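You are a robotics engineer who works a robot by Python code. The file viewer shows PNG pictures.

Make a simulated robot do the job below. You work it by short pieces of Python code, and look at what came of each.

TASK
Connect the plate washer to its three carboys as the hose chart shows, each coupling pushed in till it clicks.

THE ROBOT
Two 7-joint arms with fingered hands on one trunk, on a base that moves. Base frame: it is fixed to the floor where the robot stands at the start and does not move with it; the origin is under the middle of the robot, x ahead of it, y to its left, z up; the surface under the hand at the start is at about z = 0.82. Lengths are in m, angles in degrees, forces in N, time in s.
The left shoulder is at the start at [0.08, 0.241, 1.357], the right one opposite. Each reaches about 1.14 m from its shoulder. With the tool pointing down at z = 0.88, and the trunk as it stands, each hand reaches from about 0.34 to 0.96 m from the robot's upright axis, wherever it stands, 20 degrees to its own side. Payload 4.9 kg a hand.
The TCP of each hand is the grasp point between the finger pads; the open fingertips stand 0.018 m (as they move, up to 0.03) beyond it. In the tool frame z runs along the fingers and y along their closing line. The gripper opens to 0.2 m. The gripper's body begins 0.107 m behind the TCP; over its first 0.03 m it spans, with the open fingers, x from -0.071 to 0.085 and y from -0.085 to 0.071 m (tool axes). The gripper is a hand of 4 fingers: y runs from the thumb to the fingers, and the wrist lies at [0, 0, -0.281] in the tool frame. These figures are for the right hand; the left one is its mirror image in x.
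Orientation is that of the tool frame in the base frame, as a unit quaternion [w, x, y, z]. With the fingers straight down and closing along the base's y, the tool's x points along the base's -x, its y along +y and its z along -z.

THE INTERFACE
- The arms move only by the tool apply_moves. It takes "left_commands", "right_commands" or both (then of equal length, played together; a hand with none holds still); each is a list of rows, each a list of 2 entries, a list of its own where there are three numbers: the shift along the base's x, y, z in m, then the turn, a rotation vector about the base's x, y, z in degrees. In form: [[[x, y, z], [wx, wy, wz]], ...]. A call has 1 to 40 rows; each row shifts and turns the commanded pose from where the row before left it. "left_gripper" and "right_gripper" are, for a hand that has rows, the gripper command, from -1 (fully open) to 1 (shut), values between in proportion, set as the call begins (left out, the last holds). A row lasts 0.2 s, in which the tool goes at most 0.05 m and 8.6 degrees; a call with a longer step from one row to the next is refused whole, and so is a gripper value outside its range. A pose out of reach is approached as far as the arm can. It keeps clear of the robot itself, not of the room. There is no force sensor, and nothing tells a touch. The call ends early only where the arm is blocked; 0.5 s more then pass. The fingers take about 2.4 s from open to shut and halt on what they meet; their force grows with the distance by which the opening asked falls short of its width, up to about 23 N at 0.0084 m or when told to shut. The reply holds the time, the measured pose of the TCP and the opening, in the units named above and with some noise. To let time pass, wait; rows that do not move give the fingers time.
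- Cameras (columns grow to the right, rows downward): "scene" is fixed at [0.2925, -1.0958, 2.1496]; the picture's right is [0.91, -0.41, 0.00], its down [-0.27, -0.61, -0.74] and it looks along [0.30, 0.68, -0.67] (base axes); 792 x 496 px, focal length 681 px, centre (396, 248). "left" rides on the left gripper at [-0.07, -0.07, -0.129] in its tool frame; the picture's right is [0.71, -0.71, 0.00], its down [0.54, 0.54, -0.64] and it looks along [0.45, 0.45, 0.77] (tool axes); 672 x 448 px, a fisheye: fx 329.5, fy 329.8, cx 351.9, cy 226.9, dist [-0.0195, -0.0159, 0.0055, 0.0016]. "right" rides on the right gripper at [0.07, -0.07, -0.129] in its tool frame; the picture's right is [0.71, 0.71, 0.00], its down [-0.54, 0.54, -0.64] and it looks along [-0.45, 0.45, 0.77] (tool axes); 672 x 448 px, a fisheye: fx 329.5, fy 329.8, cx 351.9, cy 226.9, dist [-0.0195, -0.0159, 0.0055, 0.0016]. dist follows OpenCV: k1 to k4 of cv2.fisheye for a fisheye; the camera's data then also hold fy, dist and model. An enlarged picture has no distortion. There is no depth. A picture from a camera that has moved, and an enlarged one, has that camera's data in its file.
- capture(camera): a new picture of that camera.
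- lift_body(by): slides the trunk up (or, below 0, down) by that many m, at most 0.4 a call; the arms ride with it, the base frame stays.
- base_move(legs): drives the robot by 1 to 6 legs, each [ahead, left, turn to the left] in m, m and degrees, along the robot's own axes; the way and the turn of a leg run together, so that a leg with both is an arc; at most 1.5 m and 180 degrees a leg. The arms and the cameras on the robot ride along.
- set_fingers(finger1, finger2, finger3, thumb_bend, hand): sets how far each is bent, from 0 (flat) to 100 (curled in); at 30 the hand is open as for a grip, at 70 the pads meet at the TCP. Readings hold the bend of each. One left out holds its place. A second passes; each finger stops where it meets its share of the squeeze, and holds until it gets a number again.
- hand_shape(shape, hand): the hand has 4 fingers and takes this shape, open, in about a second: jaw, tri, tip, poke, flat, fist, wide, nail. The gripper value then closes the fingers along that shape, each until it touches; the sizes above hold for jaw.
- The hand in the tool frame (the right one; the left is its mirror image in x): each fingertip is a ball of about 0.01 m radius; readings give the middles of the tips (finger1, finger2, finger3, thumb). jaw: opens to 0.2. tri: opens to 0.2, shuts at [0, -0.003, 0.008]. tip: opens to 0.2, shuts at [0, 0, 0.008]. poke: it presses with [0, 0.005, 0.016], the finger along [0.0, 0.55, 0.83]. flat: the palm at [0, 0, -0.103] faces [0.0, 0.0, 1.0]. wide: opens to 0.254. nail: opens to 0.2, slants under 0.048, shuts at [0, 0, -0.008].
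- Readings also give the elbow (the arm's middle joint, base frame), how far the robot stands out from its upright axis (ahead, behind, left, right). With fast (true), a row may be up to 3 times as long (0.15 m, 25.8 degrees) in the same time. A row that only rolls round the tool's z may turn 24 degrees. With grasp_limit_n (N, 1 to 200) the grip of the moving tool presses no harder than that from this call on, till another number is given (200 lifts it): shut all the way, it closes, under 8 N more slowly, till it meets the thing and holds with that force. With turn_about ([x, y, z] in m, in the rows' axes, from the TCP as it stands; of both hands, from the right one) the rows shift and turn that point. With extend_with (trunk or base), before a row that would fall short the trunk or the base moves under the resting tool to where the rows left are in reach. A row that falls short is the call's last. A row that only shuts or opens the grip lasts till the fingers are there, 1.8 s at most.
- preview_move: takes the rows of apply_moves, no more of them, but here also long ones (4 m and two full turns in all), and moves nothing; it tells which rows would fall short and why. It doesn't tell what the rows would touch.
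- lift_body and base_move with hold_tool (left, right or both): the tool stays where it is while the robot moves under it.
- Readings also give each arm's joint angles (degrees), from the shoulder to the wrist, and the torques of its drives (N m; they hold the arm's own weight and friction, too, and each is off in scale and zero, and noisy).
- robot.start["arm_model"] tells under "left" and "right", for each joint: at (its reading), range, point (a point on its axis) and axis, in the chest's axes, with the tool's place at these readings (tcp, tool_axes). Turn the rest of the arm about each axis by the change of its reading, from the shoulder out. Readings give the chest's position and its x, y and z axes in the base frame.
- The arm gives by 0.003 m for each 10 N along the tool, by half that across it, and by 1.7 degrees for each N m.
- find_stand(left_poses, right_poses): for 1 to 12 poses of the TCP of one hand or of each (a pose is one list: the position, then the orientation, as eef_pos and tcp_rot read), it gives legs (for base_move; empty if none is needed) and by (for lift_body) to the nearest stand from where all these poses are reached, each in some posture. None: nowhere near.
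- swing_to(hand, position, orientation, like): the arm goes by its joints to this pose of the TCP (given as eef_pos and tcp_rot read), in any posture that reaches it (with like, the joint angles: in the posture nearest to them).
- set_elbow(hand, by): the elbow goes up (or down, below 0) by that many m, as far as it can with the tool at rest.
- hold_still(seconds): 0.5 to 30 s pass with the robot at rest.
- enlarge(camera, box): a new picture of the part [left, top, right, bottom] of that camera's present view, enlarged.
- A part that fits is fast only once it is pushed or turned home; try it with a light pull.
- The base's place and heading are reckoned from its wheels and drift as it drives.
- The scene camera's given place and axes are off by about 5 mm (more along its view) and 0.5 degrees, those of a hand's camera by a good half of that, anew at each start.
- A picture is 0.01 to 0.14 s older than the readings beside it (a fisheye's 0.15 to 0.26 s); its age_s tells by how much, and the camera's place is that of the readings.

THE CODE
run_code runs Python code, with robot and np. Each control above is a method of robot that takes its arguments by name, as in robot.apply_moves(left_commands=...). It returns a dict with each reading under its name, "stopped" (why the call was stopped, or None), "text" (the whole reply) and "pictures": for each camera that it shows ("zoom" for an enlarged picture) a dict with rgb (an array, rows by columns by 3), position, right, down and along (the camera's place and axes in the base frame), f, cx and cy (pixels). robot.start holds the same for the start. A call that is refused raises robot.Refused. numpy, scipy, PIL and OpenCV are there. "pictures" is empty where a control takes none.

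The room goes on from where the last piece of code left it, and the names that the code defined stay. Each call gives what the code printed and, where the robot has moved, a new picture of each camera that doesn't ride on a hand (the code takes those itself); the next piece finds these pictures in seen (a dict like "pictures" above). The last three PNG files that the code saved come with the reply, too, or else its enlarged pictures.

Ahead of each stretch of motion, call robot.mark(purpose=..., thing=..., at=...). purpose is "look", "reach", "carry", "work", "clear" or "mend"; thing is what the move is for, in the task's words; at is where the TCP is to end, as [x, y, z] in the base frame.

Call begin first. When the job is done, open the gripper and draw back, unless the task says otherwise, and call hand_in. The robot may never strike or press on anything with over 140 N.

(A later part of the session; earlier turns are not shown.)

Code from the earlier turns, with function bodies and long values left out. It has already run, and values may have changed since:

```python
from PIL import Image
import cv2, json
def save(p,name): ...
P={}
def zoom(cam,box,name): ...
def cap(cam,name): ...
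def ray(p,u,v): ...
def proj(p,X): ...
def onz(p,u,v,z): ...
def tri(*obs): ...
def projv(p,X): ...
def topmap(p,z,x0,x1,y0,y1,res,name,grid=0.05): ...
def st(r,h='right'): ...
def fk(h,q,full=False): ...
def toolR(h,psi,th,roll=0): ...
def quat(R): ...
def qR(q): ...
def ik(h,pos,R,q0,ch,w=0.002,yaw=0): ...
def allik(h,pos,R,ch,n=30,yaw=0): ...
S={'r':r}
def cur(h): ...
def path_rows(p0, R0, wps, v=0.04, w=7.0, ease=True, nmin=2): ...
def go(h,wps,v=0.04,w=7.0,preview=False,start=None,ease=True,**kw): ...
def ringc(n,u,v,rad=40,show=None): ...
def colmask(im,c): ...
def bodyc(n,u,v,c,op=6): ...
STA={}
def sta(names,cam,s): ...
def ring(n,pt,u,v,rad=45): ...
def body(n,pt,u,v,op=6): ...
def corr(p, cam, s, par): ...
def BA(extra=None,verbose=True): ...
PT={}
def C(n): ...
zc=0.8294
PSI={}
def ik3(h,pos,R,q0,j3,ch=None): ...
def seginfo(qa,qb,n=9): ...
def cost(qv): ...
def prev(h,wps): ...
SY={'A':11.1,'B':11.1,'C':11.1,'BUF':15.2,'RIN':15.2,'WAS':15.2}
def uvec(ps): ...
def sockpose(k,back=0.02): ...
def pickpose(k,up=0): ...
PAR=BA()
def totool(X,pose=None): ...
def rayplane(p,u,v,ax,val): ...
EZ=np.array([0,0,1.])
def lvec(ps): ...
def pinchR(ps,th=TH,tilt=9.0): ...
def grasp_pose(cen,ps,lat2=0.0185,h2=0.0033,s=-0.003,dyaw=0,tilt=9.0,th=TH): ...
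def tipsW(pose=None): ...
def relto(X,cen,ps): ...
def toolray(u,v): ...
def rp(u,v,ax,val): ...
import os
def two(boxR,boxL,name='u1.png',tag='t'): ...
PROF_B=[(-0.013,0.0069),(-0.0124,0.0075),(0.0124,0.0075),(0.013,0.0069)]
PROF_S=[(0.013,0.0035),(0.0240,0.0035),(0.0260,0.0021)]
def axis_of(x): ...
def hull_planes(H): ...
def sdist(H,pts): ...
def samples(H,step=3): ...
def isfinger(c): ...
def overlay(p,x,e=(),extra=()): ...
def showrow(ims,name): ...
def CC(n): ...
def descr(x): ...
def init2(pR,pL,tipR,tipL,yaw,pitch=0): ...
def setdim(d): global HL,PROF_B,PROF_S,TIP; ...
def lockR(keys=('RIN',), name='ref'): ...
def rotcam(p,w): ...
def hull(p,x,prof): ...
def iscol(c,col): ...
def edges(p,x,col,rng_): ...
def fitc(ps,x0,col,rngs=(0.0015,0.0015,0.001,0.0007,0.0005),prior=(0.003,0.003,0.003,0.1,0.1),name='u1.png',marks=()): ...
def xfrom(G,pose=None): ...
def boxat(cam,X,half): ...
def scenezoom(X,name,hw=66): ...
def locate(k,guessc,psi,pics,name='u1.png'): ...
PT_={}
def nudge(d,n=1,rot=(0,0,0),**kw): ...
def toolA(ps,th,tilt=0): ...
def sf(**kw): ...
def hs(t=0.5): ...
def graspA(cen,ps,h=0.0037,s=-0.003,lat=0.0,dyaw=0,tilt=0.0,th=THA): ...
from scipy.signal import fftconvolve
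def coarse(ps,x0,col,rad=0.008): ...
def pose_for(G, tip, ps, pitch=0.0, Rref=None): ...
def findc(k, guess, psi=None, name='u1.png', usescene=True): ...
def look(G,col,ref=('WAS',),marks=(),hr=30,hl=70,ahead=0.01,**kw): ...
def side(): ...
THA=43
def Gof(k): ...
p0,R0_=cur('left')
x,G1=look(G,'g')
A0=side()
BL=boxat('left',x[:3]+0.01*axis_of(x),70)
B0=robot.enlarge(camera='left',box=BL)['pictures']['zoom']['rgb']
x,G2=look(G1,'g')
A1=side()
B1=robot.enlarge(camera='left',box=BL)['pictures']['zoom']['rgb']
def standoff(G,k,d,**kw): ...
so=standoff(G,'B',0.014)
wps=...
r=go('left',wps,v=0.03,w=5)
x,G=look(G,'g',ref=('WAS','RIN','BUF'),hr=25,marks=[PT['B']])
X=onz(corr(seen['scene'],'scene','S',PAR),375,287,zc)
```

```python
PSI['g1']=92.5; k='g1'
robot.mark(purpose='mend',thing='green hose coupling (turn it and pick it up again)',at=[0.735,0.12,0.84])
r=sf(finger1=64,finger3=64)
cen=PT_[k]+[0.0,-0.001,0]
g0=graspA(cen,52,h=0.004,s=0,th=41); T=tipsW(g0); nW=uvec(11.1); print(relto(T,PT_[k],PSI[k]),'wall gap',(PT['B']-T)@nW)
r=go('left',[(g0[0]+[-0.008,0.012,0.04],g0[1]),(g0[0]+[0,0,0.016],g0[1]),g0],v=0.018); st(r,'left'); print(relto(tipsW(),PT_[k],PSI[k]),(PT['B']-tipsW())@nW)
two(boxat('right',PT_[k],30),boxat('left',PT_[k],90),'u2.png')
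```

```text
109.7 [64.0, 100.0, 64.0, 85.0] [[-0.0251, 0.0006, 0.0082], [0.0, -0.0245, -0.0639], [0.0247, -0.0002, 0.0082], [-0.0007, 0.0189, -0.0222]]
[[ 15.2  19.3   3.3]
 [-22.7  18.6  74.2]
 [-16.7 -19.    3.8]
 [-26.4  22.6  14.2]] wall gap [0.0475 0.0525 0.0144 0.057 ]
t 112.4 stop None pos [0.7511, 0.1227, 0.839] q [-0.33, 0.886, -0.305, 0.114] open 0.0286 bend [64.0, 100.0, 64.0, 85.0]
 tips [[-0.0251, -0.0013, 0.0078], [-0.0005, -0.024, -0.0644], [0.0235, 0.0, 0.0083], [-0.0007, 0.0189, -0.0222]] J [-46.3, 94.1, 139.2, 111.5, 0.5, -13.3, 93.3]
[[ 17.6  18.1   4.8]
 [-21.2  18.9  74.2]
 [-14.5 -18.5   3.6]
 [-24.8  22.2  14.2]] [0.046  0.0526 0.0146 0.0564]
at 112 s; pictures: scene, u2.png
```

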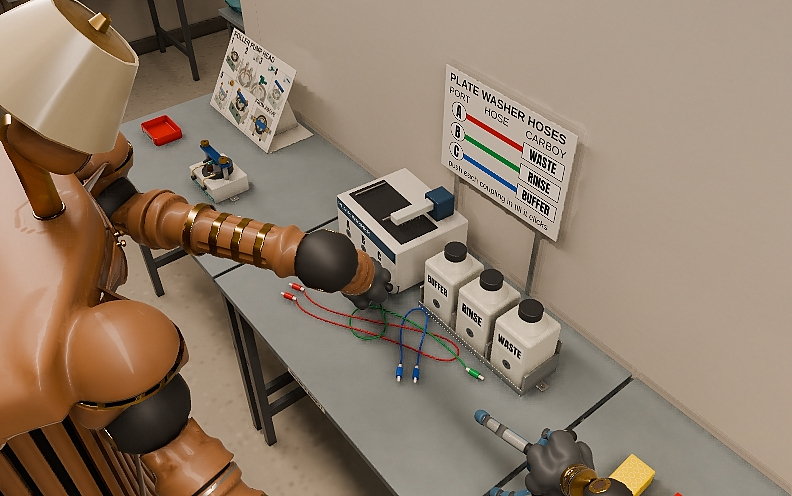

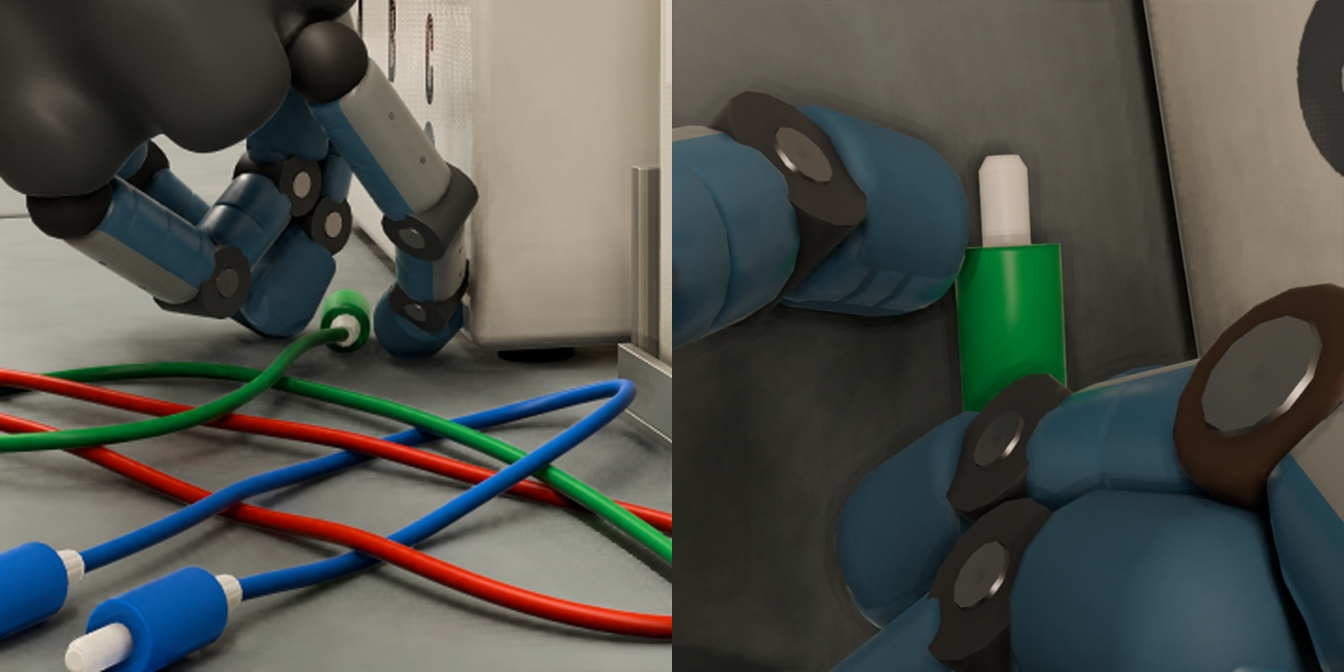

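```python
r=nudge([-0.021,0.002,0],3); st(r,'left')
two(boxat('right',PT_[k]+[-0.01,0,0],30),boxat('left',PT_[k]+[-0.012,0,0],90),'u2.png')
```

```text
t 113.5 stop None pos [0.7335, 0.1235, 0.8388] q [-0.33, 0.886, -0.304, 0.116] open 0.0287 bend [64.0, 100.0, 64.0, 86.0]
 tips [[-0.0249, 0.0011, 0.0074], [0.0003, -0.0242, -0.0637], [0.026, 0.0009, 0.0072], [-0.0007, 0.0195, -0.0236]] J [-47.6, 93.8, 139.5, 114.5, 1.6, -15.7, 93.5]
at 114 s; pictures: scene, u2.png
```

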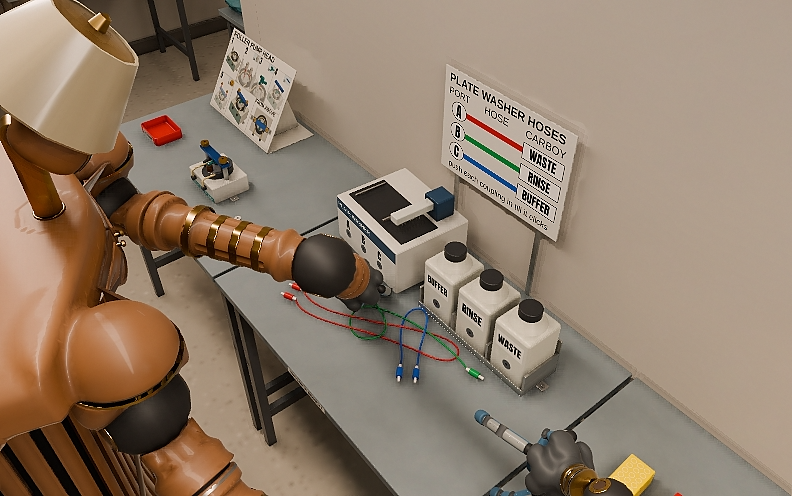

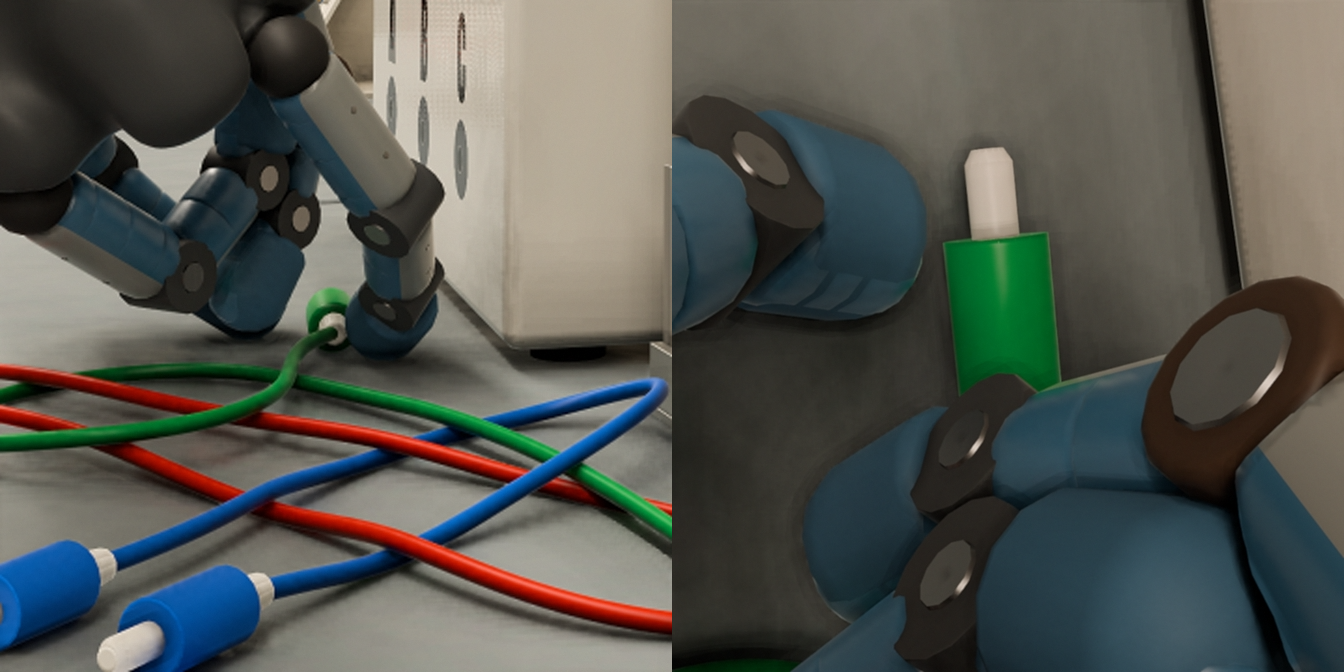

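```python
S['w']=lockR(('WAS',)); X=np.array([0.740,0.127,zc]); ps_=[rotcam(CC('tR'),S['w']),CC('tL')]
x0=coarse(ps_,np.r_[X,np.radians(93),0],'g'); locate('g1',x0[:3],93,ps_,'u0.png'); print(relto(tipsW(),PT_[k],PSI[k]))
c1=PT_[k]+[-0.030,0,0]
g1_=graspA(c1,PSI[k],h=0.004,s=-0.003,lat=0.0085,th=41)
mid=graspA(PT_[k]+[-0.018,0,0],72,h=0.004,s=-0.001,lat=0.007,th=41)
for g in (mid,g1_): print(relto(tipsW(g),c1,PSI[k]))
r=go('left',[mid,g1_],v=0.008,w=6); st(r,'left')
two(boxat('right',c1,30),boxat('left',c1,80),'u2.png')
```

```text
WAS [  343.6   356.4 10681. ] [345.8 359.3]
coarse shift [-0.2  2.8 -1.6] [0.0012, 0.0012]
edge pts [[62, 0], [171, 96]] med 0.05 scale [1.001 0.995] off [ 0.6 -0.5  0.7 -0.1]
g1 [0.74   0.1298 0.8287] [95.8371  0.069 ]
[[ 14.5  22.3   3.7]
 [-22.6  23.4  74.1]
 [-20.7 -14.5   4.2]
 [-26.9  28.5  15.1]]
[[  9.8  18.1   3.6]
 [-25.6   6.2  73.8]
 [-10.8 -28.5   3.9]
 [-31.3   9.8  14.9]]
[[ -4.1  33.4   3.6]
 [-31.6   8.2  73.8]
 [ -4.1 -17.5   3.9]
 [-38.3   9.2  14.9]]
t 115.8 stop None pos [0.7014, 0.1213, 0.8403] q [-0.35, 0.935, 0.047, -0.017] open 0.0292 bend [64.0, 100.0, 64.0, 86.0]
 tips [[-0.0263, 0.0018, 0.0081], [0.0005, -0.0238, -0.0659], [0.0241, 0.0021, 0.0084], [0.0011, 0.0202, -0.0229]] J [-42.6, 96.0, 140.8, 98.8, 13.4, 26.1, 110.7]
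at 116 s; pictures: scene, u0.png, u2.png
```

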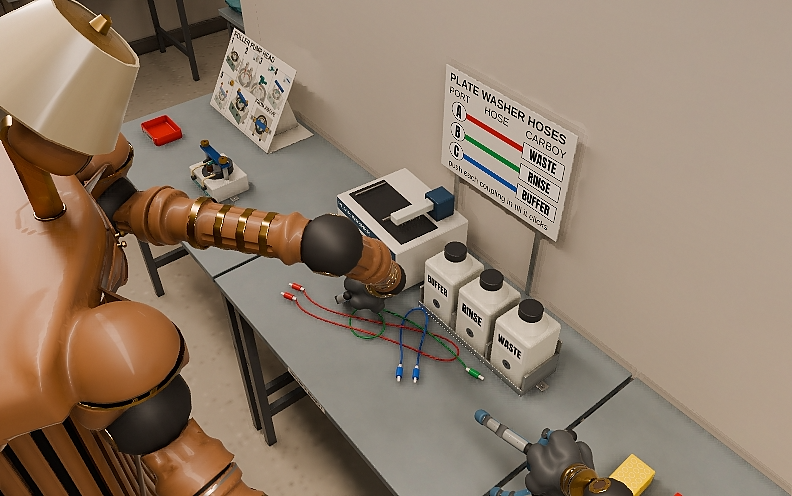

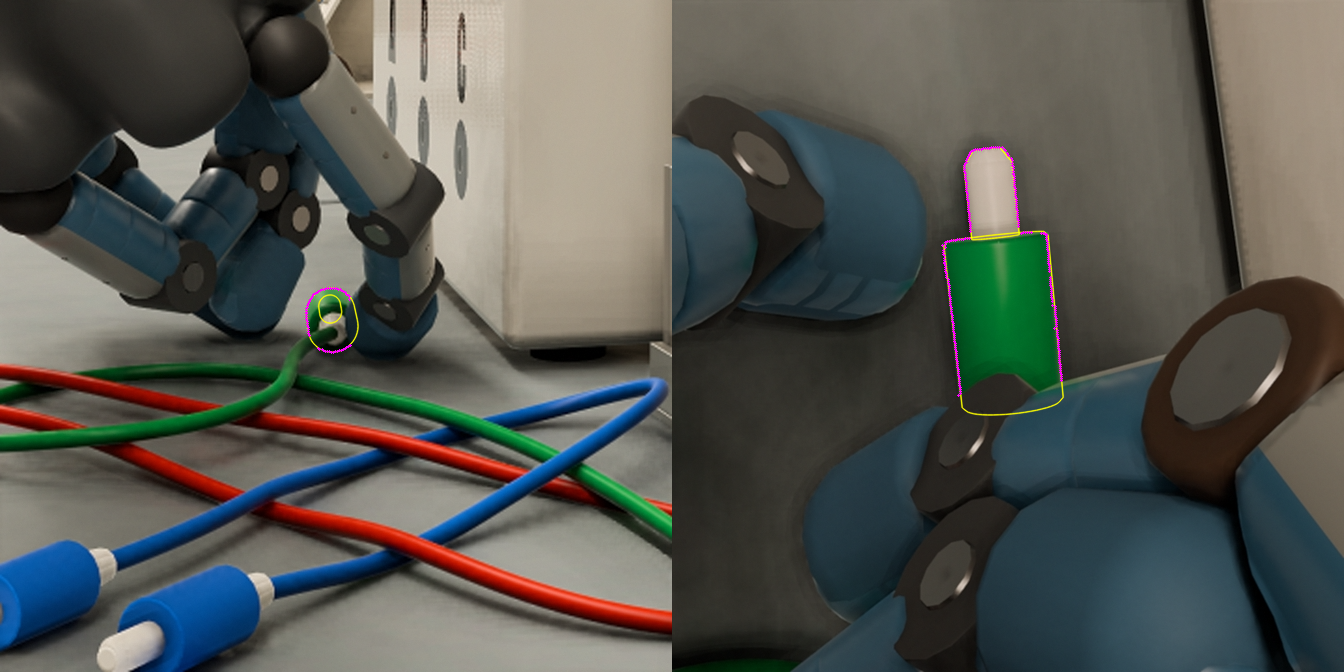

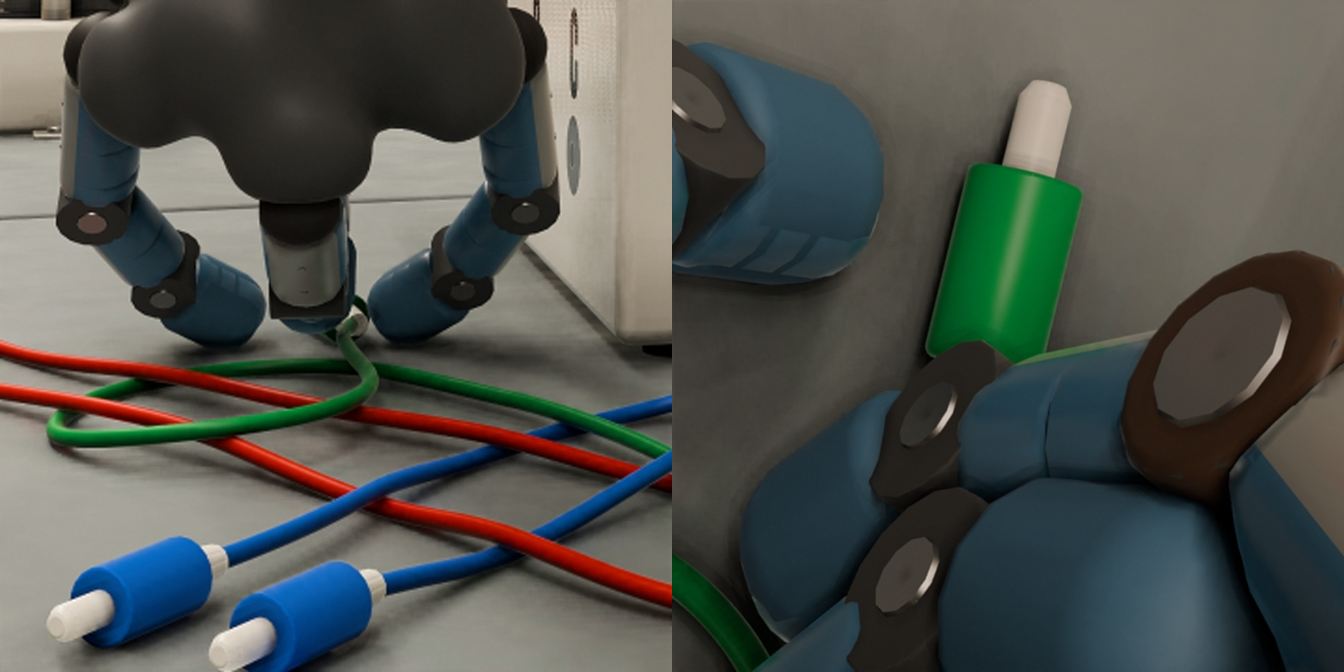

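```python
def findL(k,guess,psi,name='u1.png',span=40,hl=80):
    # coupling lying on the table, from the left camera alone
    X=np.array([guess[0],guess[1],ZL]); p=robot.enlarge(camera='left',box=boxat('left',X,hl))['pictures']['zoom']; P['tL']=p; STA['tL']=('left',None); p=CC('tL')
    im=cv2.GaussianBlur(p['rgb'].astype(np.float32),(0,0),1.0); mb=iscol(im,k[0]); dark=isfinger(im)|(im.max(-1)<60)
    m=np.linalg.norm(X-p['position'])/p['f']; R=int(0.015/m); sb=np.where(mb,1.0,np.where(dark,0,-1.0)); ss=np.where(mb,-1.0,0.0); best=None
    for a in psi+np.arange(-span,span+1,4):
        x0=np.r_[X,np.radians(a),0]; TB=np.zeros(im.shape[:2],np.uint8); cv2.fillPoly(TB,[hull(p,x0,PROF_B).astype(np.int32)],1)
        TS=np.zeros_like(TB); cv2.fillPoly(TS,[hull(p,x0,PROF_S).astype(np.int32)],1); TB[TS>0]=0
        rg=cv2.dilate(TB|TS,np.ones((2*int(0.003/m)+1,)*2,np.uint8))-(TB|TS)
        sc=fftconvolve(sb,TB[::-1,::-1].astype(float),'full')+fftconvolve(ss,(rg+TS)[::-1,::-1].astype(float),'full')
        H,W=TB.shape; sub=sc[H-1-R:H+R,W-1-R:W+R]; i,j=np.unravel_index(sub.argmax(),sub.shape)
        if best is None or sub[i,j]>best[0]: u,v=proj(p,X); best=(sub[i,j],a,onz(p,u+j-R,v+i-R,ZL))
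    x=fitc([p],np.r_[best[2],np.radians(best[1]),0],k[0],prior=(0.003,0.003,0.0001,0.1,0.002),name=name)
    PT_[k]=np.r_[x[:2],zc]; PSI[k]=float(np.degrees(x[3])); print(k,PT_[k],PSI[k]); return x
ZL=0.8290
findL('g1',c1,112); print(relto(tipsW(),PT_[k],PSI[k])); print('wall',(PT['B']-PT_[k])@nW)
```

```text
edge pts [[217, 102]] med 0.05 scale [0.999] off [-0. -0.]
g1 [0.7024 0.1357 0.8294] 116.7194557670095
[[  0.7  30.5   3.6]
 [-36.2  16.1  76.2]
 [-17.4 -16.5   3.2]
 [-41.1  17.2  14.9]]
wall 0.07938333032829052
at 116 s; pictures: u1.png
```

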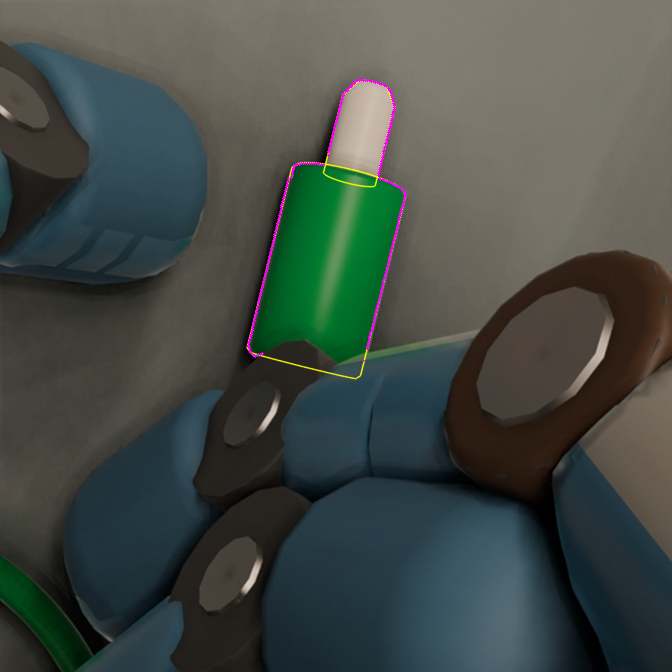

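```python
gp=graspA(PT_[k],PSI[k],h=0.0025,s=-0.003,lat=0.001,dyaw=-10,th=42); print(relto(tipsW(gp),PT_[k],PSI[k]))
r=go('left',[gp],v=0.005,w=4); st(r,'left'); print(relto(tipsW(),PT_[k],PSI[k]),r['left_joint torques'])
r=sf(finger1=69,finger3=69); print(r['left_eef_pos'],r['left_joint torques'])
findL('g1',PT_[k],110,span=16); print(relto(tipsW(),PT_[k],PSI[k])); p_,R_=cur('left'); print('hand yaw',np.degrees(np.arctan2(R_[1,2],R_[0,2])))
two(boxat('right',PT_[k],30),boxat('left',PT_[k],80),'u2.png')
```

```text
[[  0.4  27.1   1.1]
 [-34.2   6.   73.2]
 [ -8.3 -22.5   0.6]
 [-38.2   6.1  11.8]]
t 117.2 stop None pos [0.7038, 0.1273, 0.8374] q [-0.355, 0.923, 0.14, -0.054] open 0.0289 bend [65.0, 100.0, 64.0, 88.0]
 tips [[-0.0237, -0.0008, 0.0075], [0.0005, -0.0228, -0.0641], [0.0244, -0.0018, 0.0077], [0.0009, 0.0206, -0.0221]] J [-41.9, 92.2, 135.8, 92.0, 24.3, 38.8, 109.1]
[[  1.3  25.    3. ]
 [-33.9   6.3  70.9]
 [ -5.7 -22.6   3.5]
 [-38.    6.6  10.6]] [-2.96, 32.39, -6.3, -3.28, 0.5, 0.11, -0.78]
118.3 [66.0, 100.0, 66.0, 88.0] [[-0.0197, 0.0009, 0.0082], [0.0004, -0.0241, -0.0636], [0.0208, 0.0009, 0.0081], [0.0007, 0.0191, -0.0218]]
[0.7033, 0.1268, 0.8389] [-1.01, 31.17, -6.16, -3.86, 0.48, -0.56, -0.82]
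edge pts [[215, 97]] med 0.05 scale [1.004] off [0. 0.]
g1 [0.7004 0.1386 0.8294] 115.13819128794061
[[ -4.5  21.2   2.9]
 [-36.6   5.2  72.8]
 [-10.1 -18.9   2.8]
 [-40.6   5.6  12.9]]
hand yaw 107.4316349764558
at 118 s; pictures: scene, u1.png, u2.png
```

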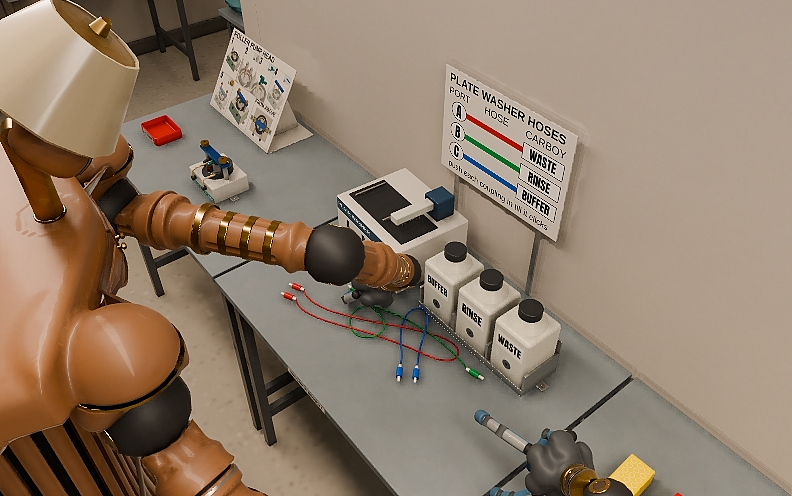

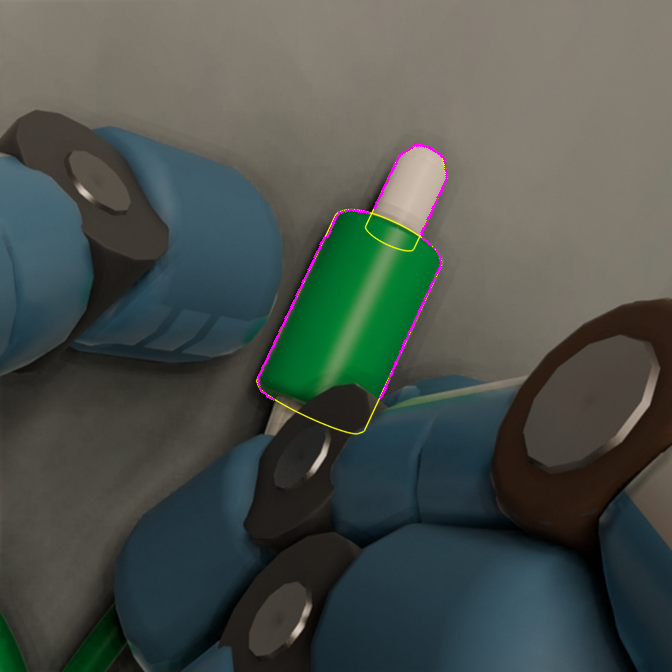

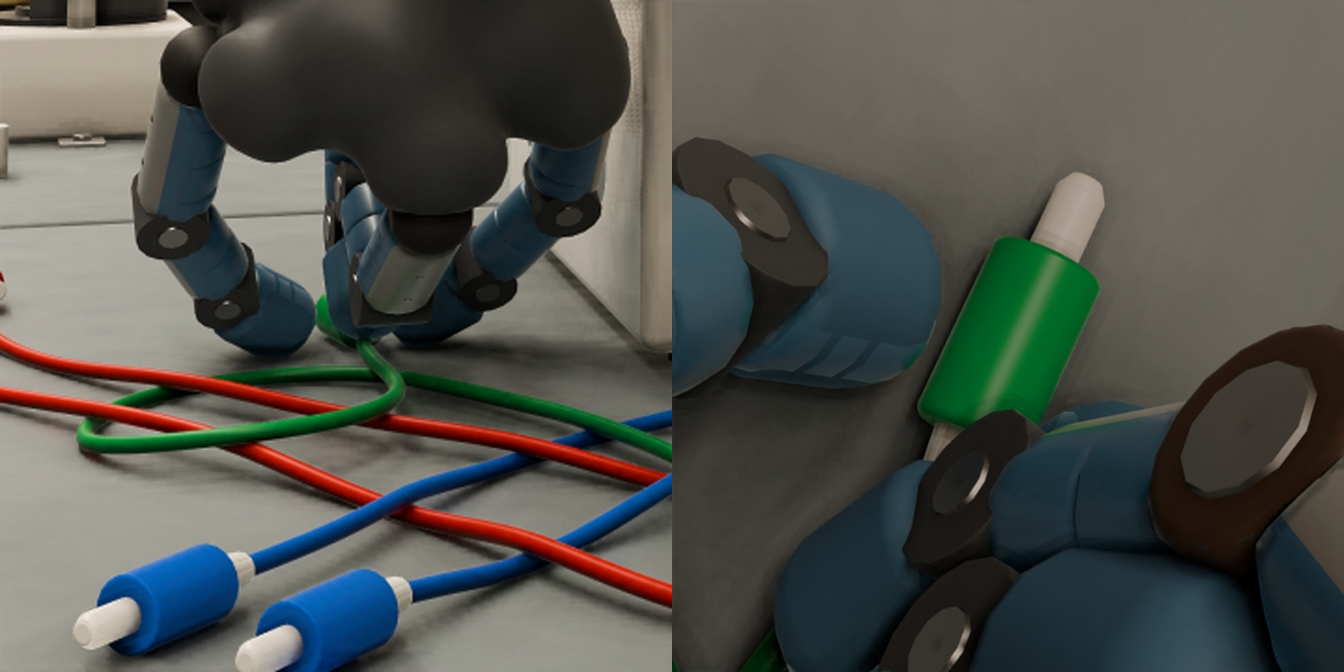

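```python
r=nudge(0.004*uvec(115)+[0,0,0.0018],2); st(r,'left'); print(r['left_joint torques'])
r=sf(finger1=69,finger3=69); print(r['left_eef_pos'],r['left_joint torques'])
findL('g1',PT_[k],110,span=16); print(relto(tipsW(),PT_[k],PSI[k])); p_,R_=cur('left'); print('hand yaw',np.degrees(np.arctan2(R_[1,2],R_[0,2])))
two(boxat('right',PT_[k],30),boxat('left',PT_[k],80),'u2.png')
```

```text
t 119.2 stop None pos [0.7029, 0.1288, 0.8407] q [-0.352, 0.924, 0.139, -0.054] open 0.0259 bend [66.0, 100.0, 66.0, 88.0]
 tips [[-0.0196, 0.003, 0.008], [0.0004, -0.0241, -0.0636], [0.02, 0.0033, 0.0082], [0.0004, 0.0212, -0.0229]] J [-41.8, 92.6, 135.7, 92.4, 24.4, 38.5, 108.6]
[0.08, 29.88, -7.01, -0.95, 0.08, -0.24, -0.79]
120.5 [67.0, 100.0, 67.0, 87.0] [[-0.0147, -0.0006, 0.0098], [0.0004, -0.0241, -0.0636], [0.0148, -0.0004, 0.0106], [0.0002, 0.0211, -0.0237]]
[0.7003, 0.1334, 0.8397] [-4.2, 31.78, -4.97, -4.75, 1.01, -0.39, -0.74]
edge pts [[108, 95]] med 0.05 scale [0.988] off [-0. -0.]
g1 [0.6955 0.1458 0.8294] 115.49196207606697
[[ -4.2  14.6   3.5]
 [-37.8   3.9  73.6]
 [ -8.  -14.7   2.6]
 [-44.5   5.3  13.7]]
hand yaw 107.52849148038845
at 121 s; pictures: scene, u1.png, u2.png
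```

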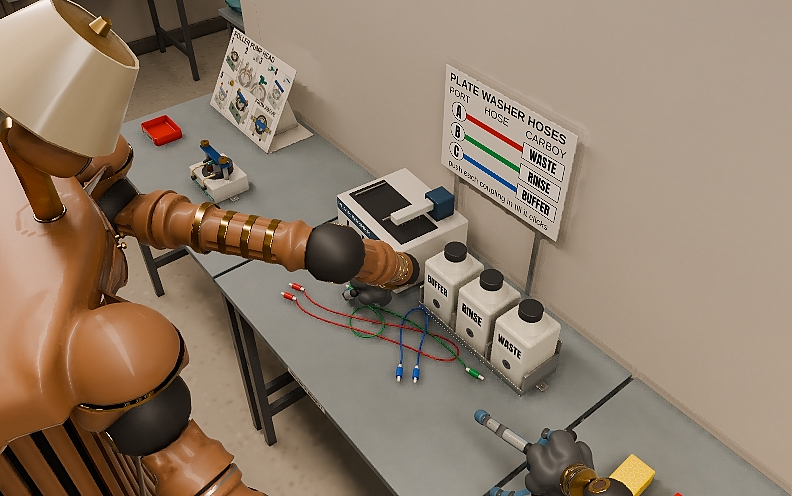

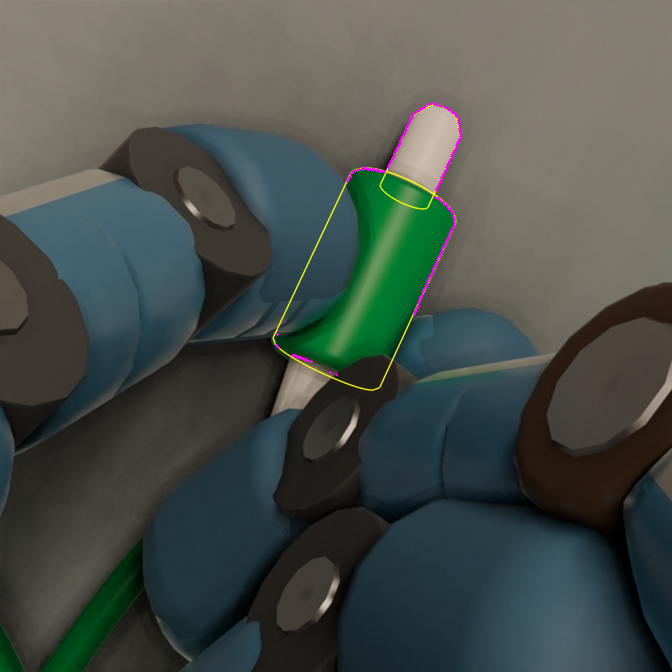

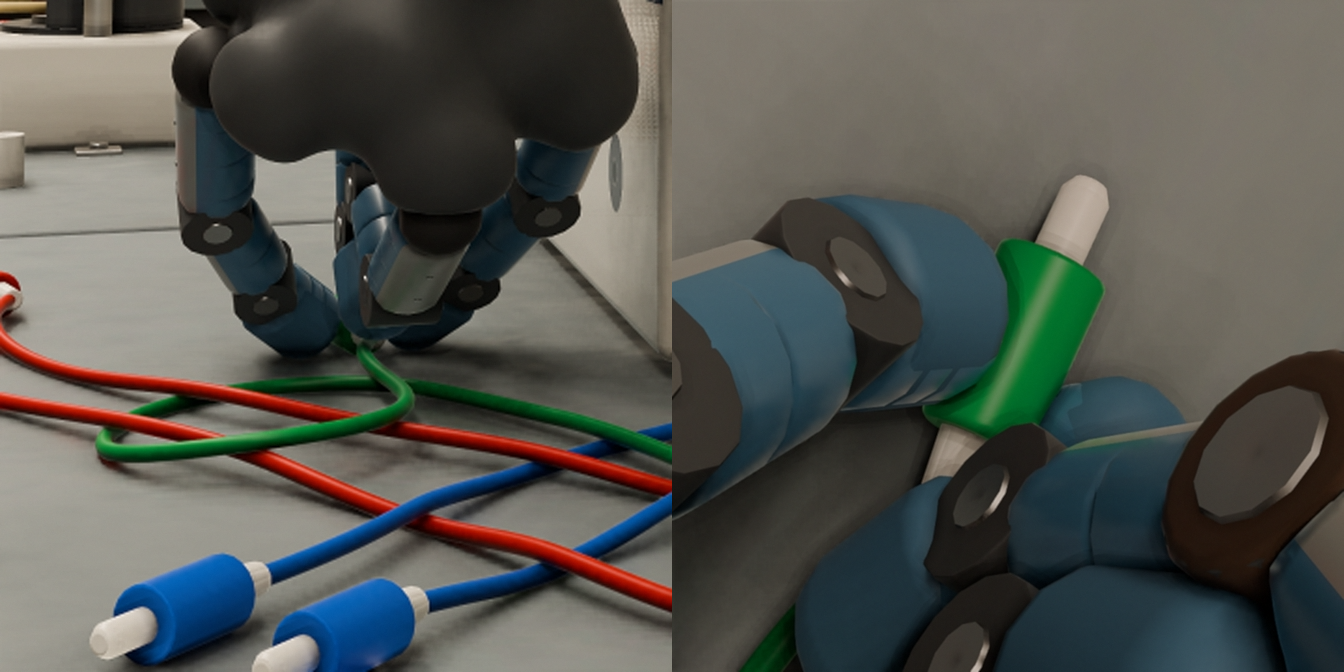

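```python
robot.mark(purpose='carry',thing='green hose coupling to port B',at=(PT['B']-0.03*uvec(11.1)).tolist())
G=Gof('g1'); p0,R0_=cur('left')
BL=boxat('left',PT_[k]+0.008*uvec(PSI[k]),70); B0=robot.enlarge(camera='left',box=BL)['pictures']['zoom']['rgb']
r=go('left',[(p0+[-0.002,0.002,0.016],R0_),(np.array([0.695,0.15,0.868]),toolA(85,42))],v=0.010,w=5); st(r,'left')
B1=robot.enlarge(camera='left',box=BL)['pictures']['zoom']['rgb']
r=hs(0.5); B2=robot.enlarge(camera='left',box=BL)['pictures']['zoom']['rgb']
showrow([B0[80:560,100:560],B1[80:560,100:560],B2[80:560,100:560]],'u3.png')
x,G1=look(G,'g')
```

```text
t 122.8 stop None pos [0.697, 0.1462, 0.8655] q [-0.356, 0.933, -0.041, 0.018] open 0.0294 bend [67.0, 100.0, 68.0, 85.0]
 tips [[-0.0151, -0.0024, 0.0103], [0.0005, -0.0238, -0.0649], [0.0147, -0.0029, 0.0093], [-0.0001, 0.0213, -0.0249]] J [-45.9, 97.6, 137.5, 108.2, 20.4, 14.3, 95.0]
123.3 [67.0, 100.0, 68.0, 86.0] [[-0.0151, -0.0024, 0.0103], [0.0005, -0.0238, -0.0649], [0.0147, -0.0029, 0.0093], [0.0003, 0.0198, -0.0247]]
WAS [  344.4   356.5 10687. ] [345.1 370.9]
coarse shift [-1.8  0.3  0.9] [0.0016, 0.0016]
edge pts [[28, 0], [141, 111]] med 0.03 scale [1.008 0.972] off [ 0.6 -0.2  0.6  0.2]
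centre [0.6956 0.1581 0.8559] yaw 89.7 pitch 3.0 | tool: centre [-2.2 -2.4 15. ] axis [-0.084 -0.777  0.624]
tips [[-2.0, 13.2, 3.4], [-4.8, -16.5, 4.6]] t 123.3
at 123 s; pictures: scene, u3.png, u1.png
```

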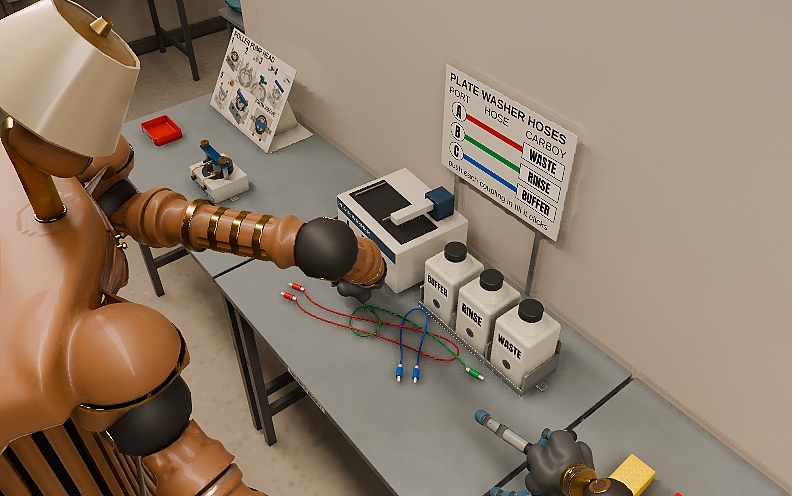

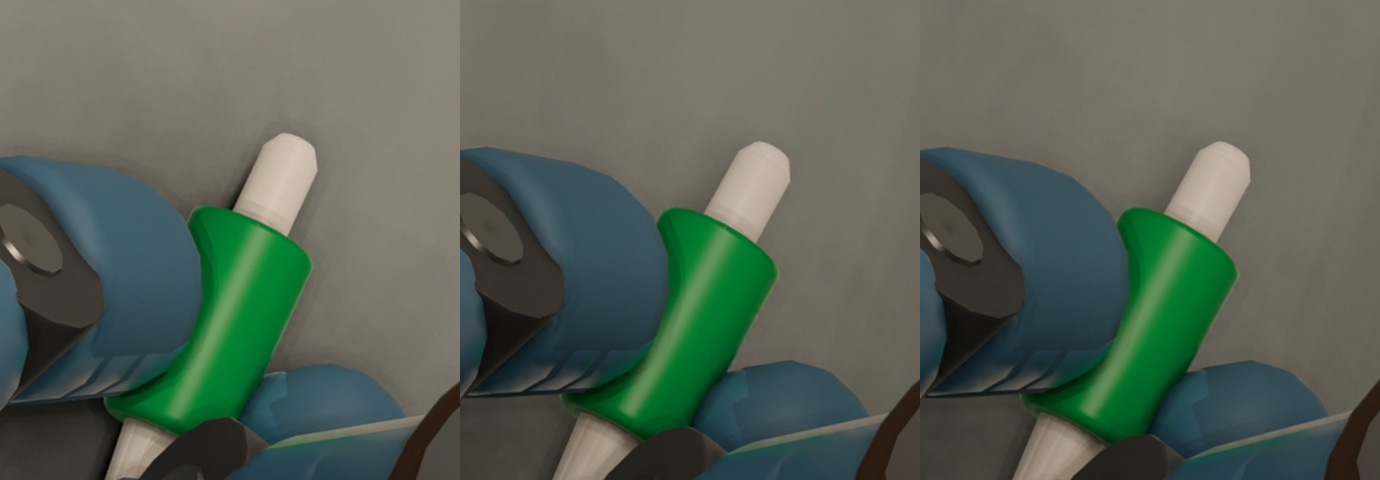

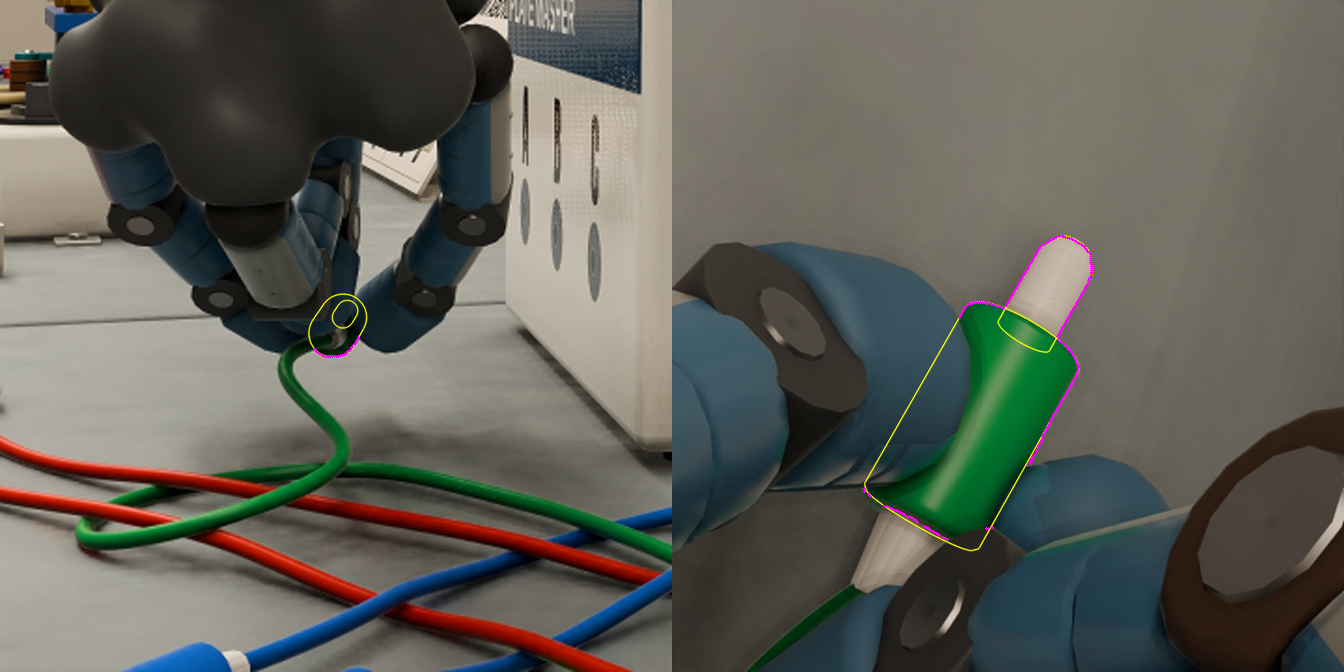

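```python
RR=0.0125
def ringpts(p,k,R=None,n=120):
    t=np.linspace(0,2*np.pi,n,endpoint=False); l=lvec(SY[k]); W=PT[k]+(R or RR)*(np.cos(t)[:,None]*l+np.sin(t)[:,None]*EZ)
    return np.stack(projv(p,W),1)
def ringfit(p,k,rad=0.005,fitR=False,verbose=True):
    g=cv2.GaussianBlur(p['rgb'].astype(np.float32).mean(2),(0,0),1.0); m=np.linalg.norm(PT[k]-p['position'])/p['f']; R=int(rad/m)
    im=cv2.GaussianBlur(p['rgb'].astype(np.float32),(0,0),1.0); grey=(im.max(2)-im.min(2))<0.3*im.max(2)+4
    uv=ringpts(p,k); tg=np.roll(uv,-1,0)-np.roll(uv,1,0); nn=np.c_[tg[:,1],-tg[:,0]]; nn/=np.linalg.norm(nn,axis=1)[:,None]
    if ((uv-uv.mean(0))*nn).sum()<0: nn=-nn
    gx=cv2.Sobel(g,cv2.CV_32F,1,0)/8; gy=cv2.Sobel(g,cv2.CV_32F,0,1)/8; ok=cv2.erode(grey.astype(np.uint8),np.ones((3,3),np.uint8)).astype(np.float32)
    def score(d,uv=uv):
        q=(uv+d).astype(np.float32); s=lambda I: cv2.remap(I,q[None,:,0],q[None,:,1],cv2.INTER_LINEAR,borderValue=0)[0]
        return (np.tanh((s(gx)*nn[:,0]+s(gy)*nn[:,1])/12)*s(ok)).sum()
    best=max(((score(np.array([a,b])),a,b) for a in range(-R,R+1,2) for b in range(-R,R+1,2)))
    from scipy.optimize import minimize
    c=uv.mean(0); f=lambda y:-score(y[:2],c+(uv-c)*(1+y[2]/100))
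    y0=np.array([best[1],best[2],0.]); y=minimize(f,y0,method='Nelder-Mead',options={'initial_simplex':y0+np.vstack([np.zeros(3),np.eye(3)*1.5])}).x
    u0=proj(p,PT[k]); d1=ray(p,*(u0+y[:2]))[1]; d0=PT[k]-p['position']; d0/=np.linalg.norm(d0)
    if verbose: print('ring',k,'shift mm',(y[:2]*m*1000).round(1),'scale%',y[2].round(1),'score',round(-f(y)/len(uv),2))
    return rotcam(p,np.cross(d1,d0)),u0+y[:2]
ringfit(C('L3a'),'WAS'); ringfit(C('R2a'),'WAS'); ringfit(C('R2b'),'B'); ringfit(C('S1_ports'),'B');
def rel_socket(x,k):
    tip=x[:3]+TIP*axis_of(x); d=relto(tip,PT[k],SY[k])[0]
    print('TIP vs',k,'along %.1f left %.1f up %.1f | dyaw %.1f pitch %.1f'%(*d,np.degrees(x[3])-SY[k],np.degrees(x[4]))); return d
def lookS(G,col,k,hr=22,hl=75,x0=None,docoarse=True,**kw):
    x0=xfrom(G) if x0 is None else x0; X=(x0[:3]+PT[k])/2
    two(boxat('right',X,hr if k in 'ABC' else 34),boxat('left',X,hl),'u2.png'); os.remove('u2.png')
    ps=[]
    for n in ('tR','tL'):
        p,_=ringfit(CC(n),k); im=np.ascontiguousarray(p['rgb']).copy(); ps.append(p)
    x=fitc(ps,coarse(ps,x0,col) if docoarse else x0,col,marks=[PT[k]]+[PT[k]+RR*v for v in (EZ,-EZ,lvec(SY[k]),-lvec(SY[k]))],**kw); G=descr(x)
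    print('tips',relto(tipsW(),x[:3],np.degrees(x[3]))[[0,2]].tolist(),'t',S['r']['clock']); rel_socket(x,k); S['ps']=ps
    return x,G
THA=42
G=G1; so=standoff(G,'B',0.014); print(so[0])
r=go('left',[(np.array([0.700,0.195,0.882]),toolA(42,42)),so],v=0.015,w=6); st(r,'left')
two(boxat('right',PT['B']-0.02*nW,22),boxat('left',PT['B']-0.02*nW,75),'u3.png')
```

```text
ring WAS shift mm [0.4 0.3] scale% 4.0 score 0.98
ring WAS shift mm [0.1 0.2] scale% 4.7 score 0.99
ring B shift mm [-0.1  0.2] scale% 3.0 score 0.93
ring B shift mm [-0.2 -0. ] scale% 4.0 score 0.99
[0.714  0.2238 0.8865]
t 127.0 stop None pos [0.7136, 0.2263, 0.8862] q [-0.249, 0.702, -0.631, 0.218] open 0.0254 bend [69.0, 100.0, 69.0, 87.0]
 tips [[-0.0122, 0.0001, 0.0078], [0.0005, -0.0238, -0.0649], [0.0116, 0.0005, 0.0077], [0.0006, 0.0209, -0.0234]] J [-27.7, 90.0, 128.3, 126.3, -24.3, -72.2, 63.5]
at 127 s; pictures: scene, u3.png
```

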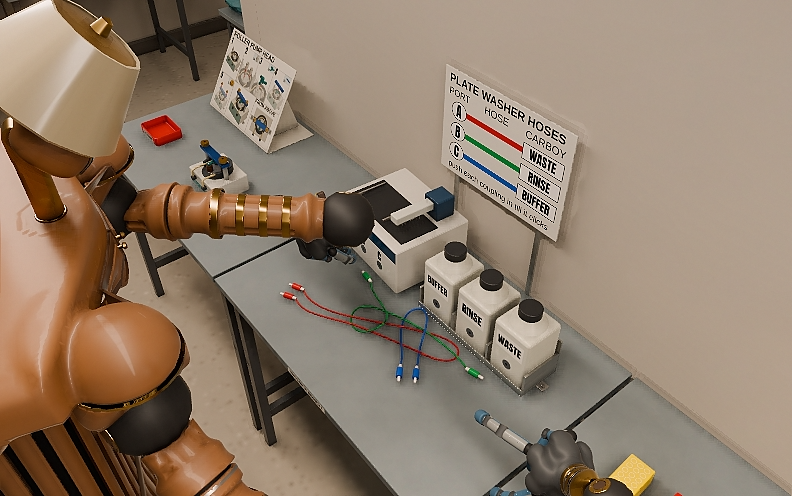

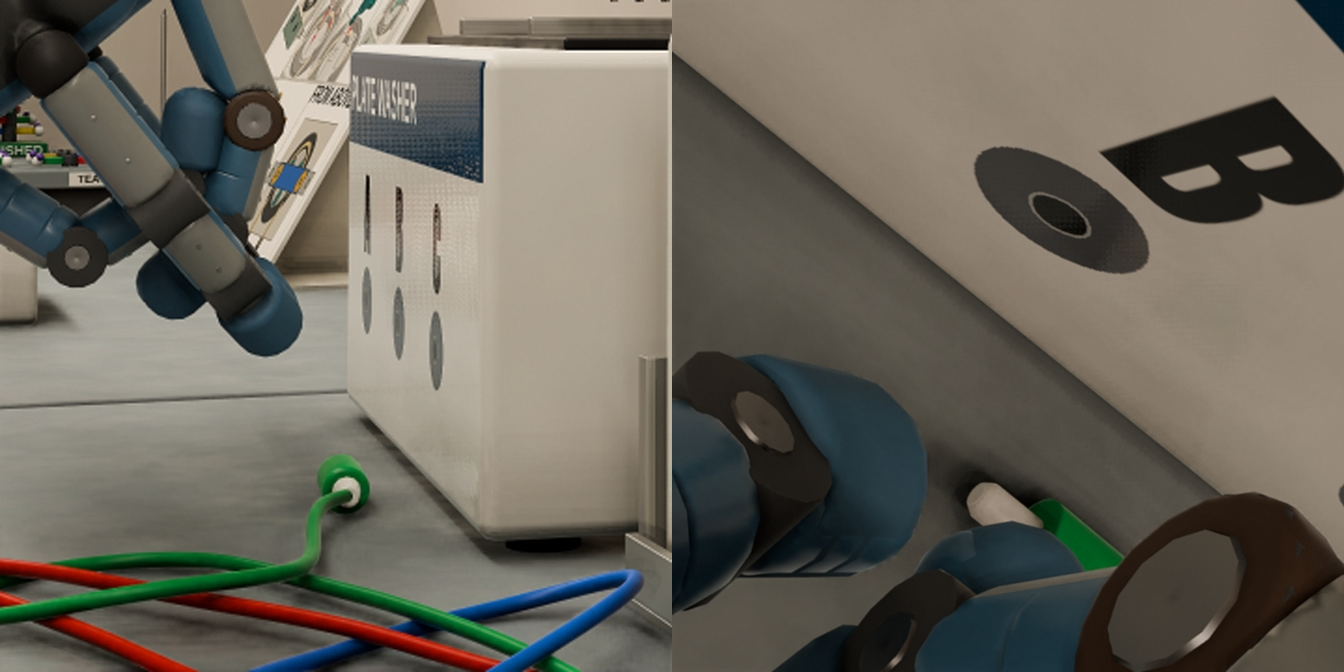

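```python
zoom('scene',[315,255,455,343],'t1')
zoom('scene',[270,230,510,400],'t2'); topmap(corr(P['t2'],'scene','S',PAR),0.825,0.48,0.98,-0.33,0.33,0.0006,'m1.png')
os.remove('t2.png')
zoom('right',[345,105,455,175],'t3'); Image.fromarray(P['t3']['rgb'][::-1,::-1]).save('t3.png')
```

```text
at 127 s; pictures: t1.png, m1.png, t3.png
```

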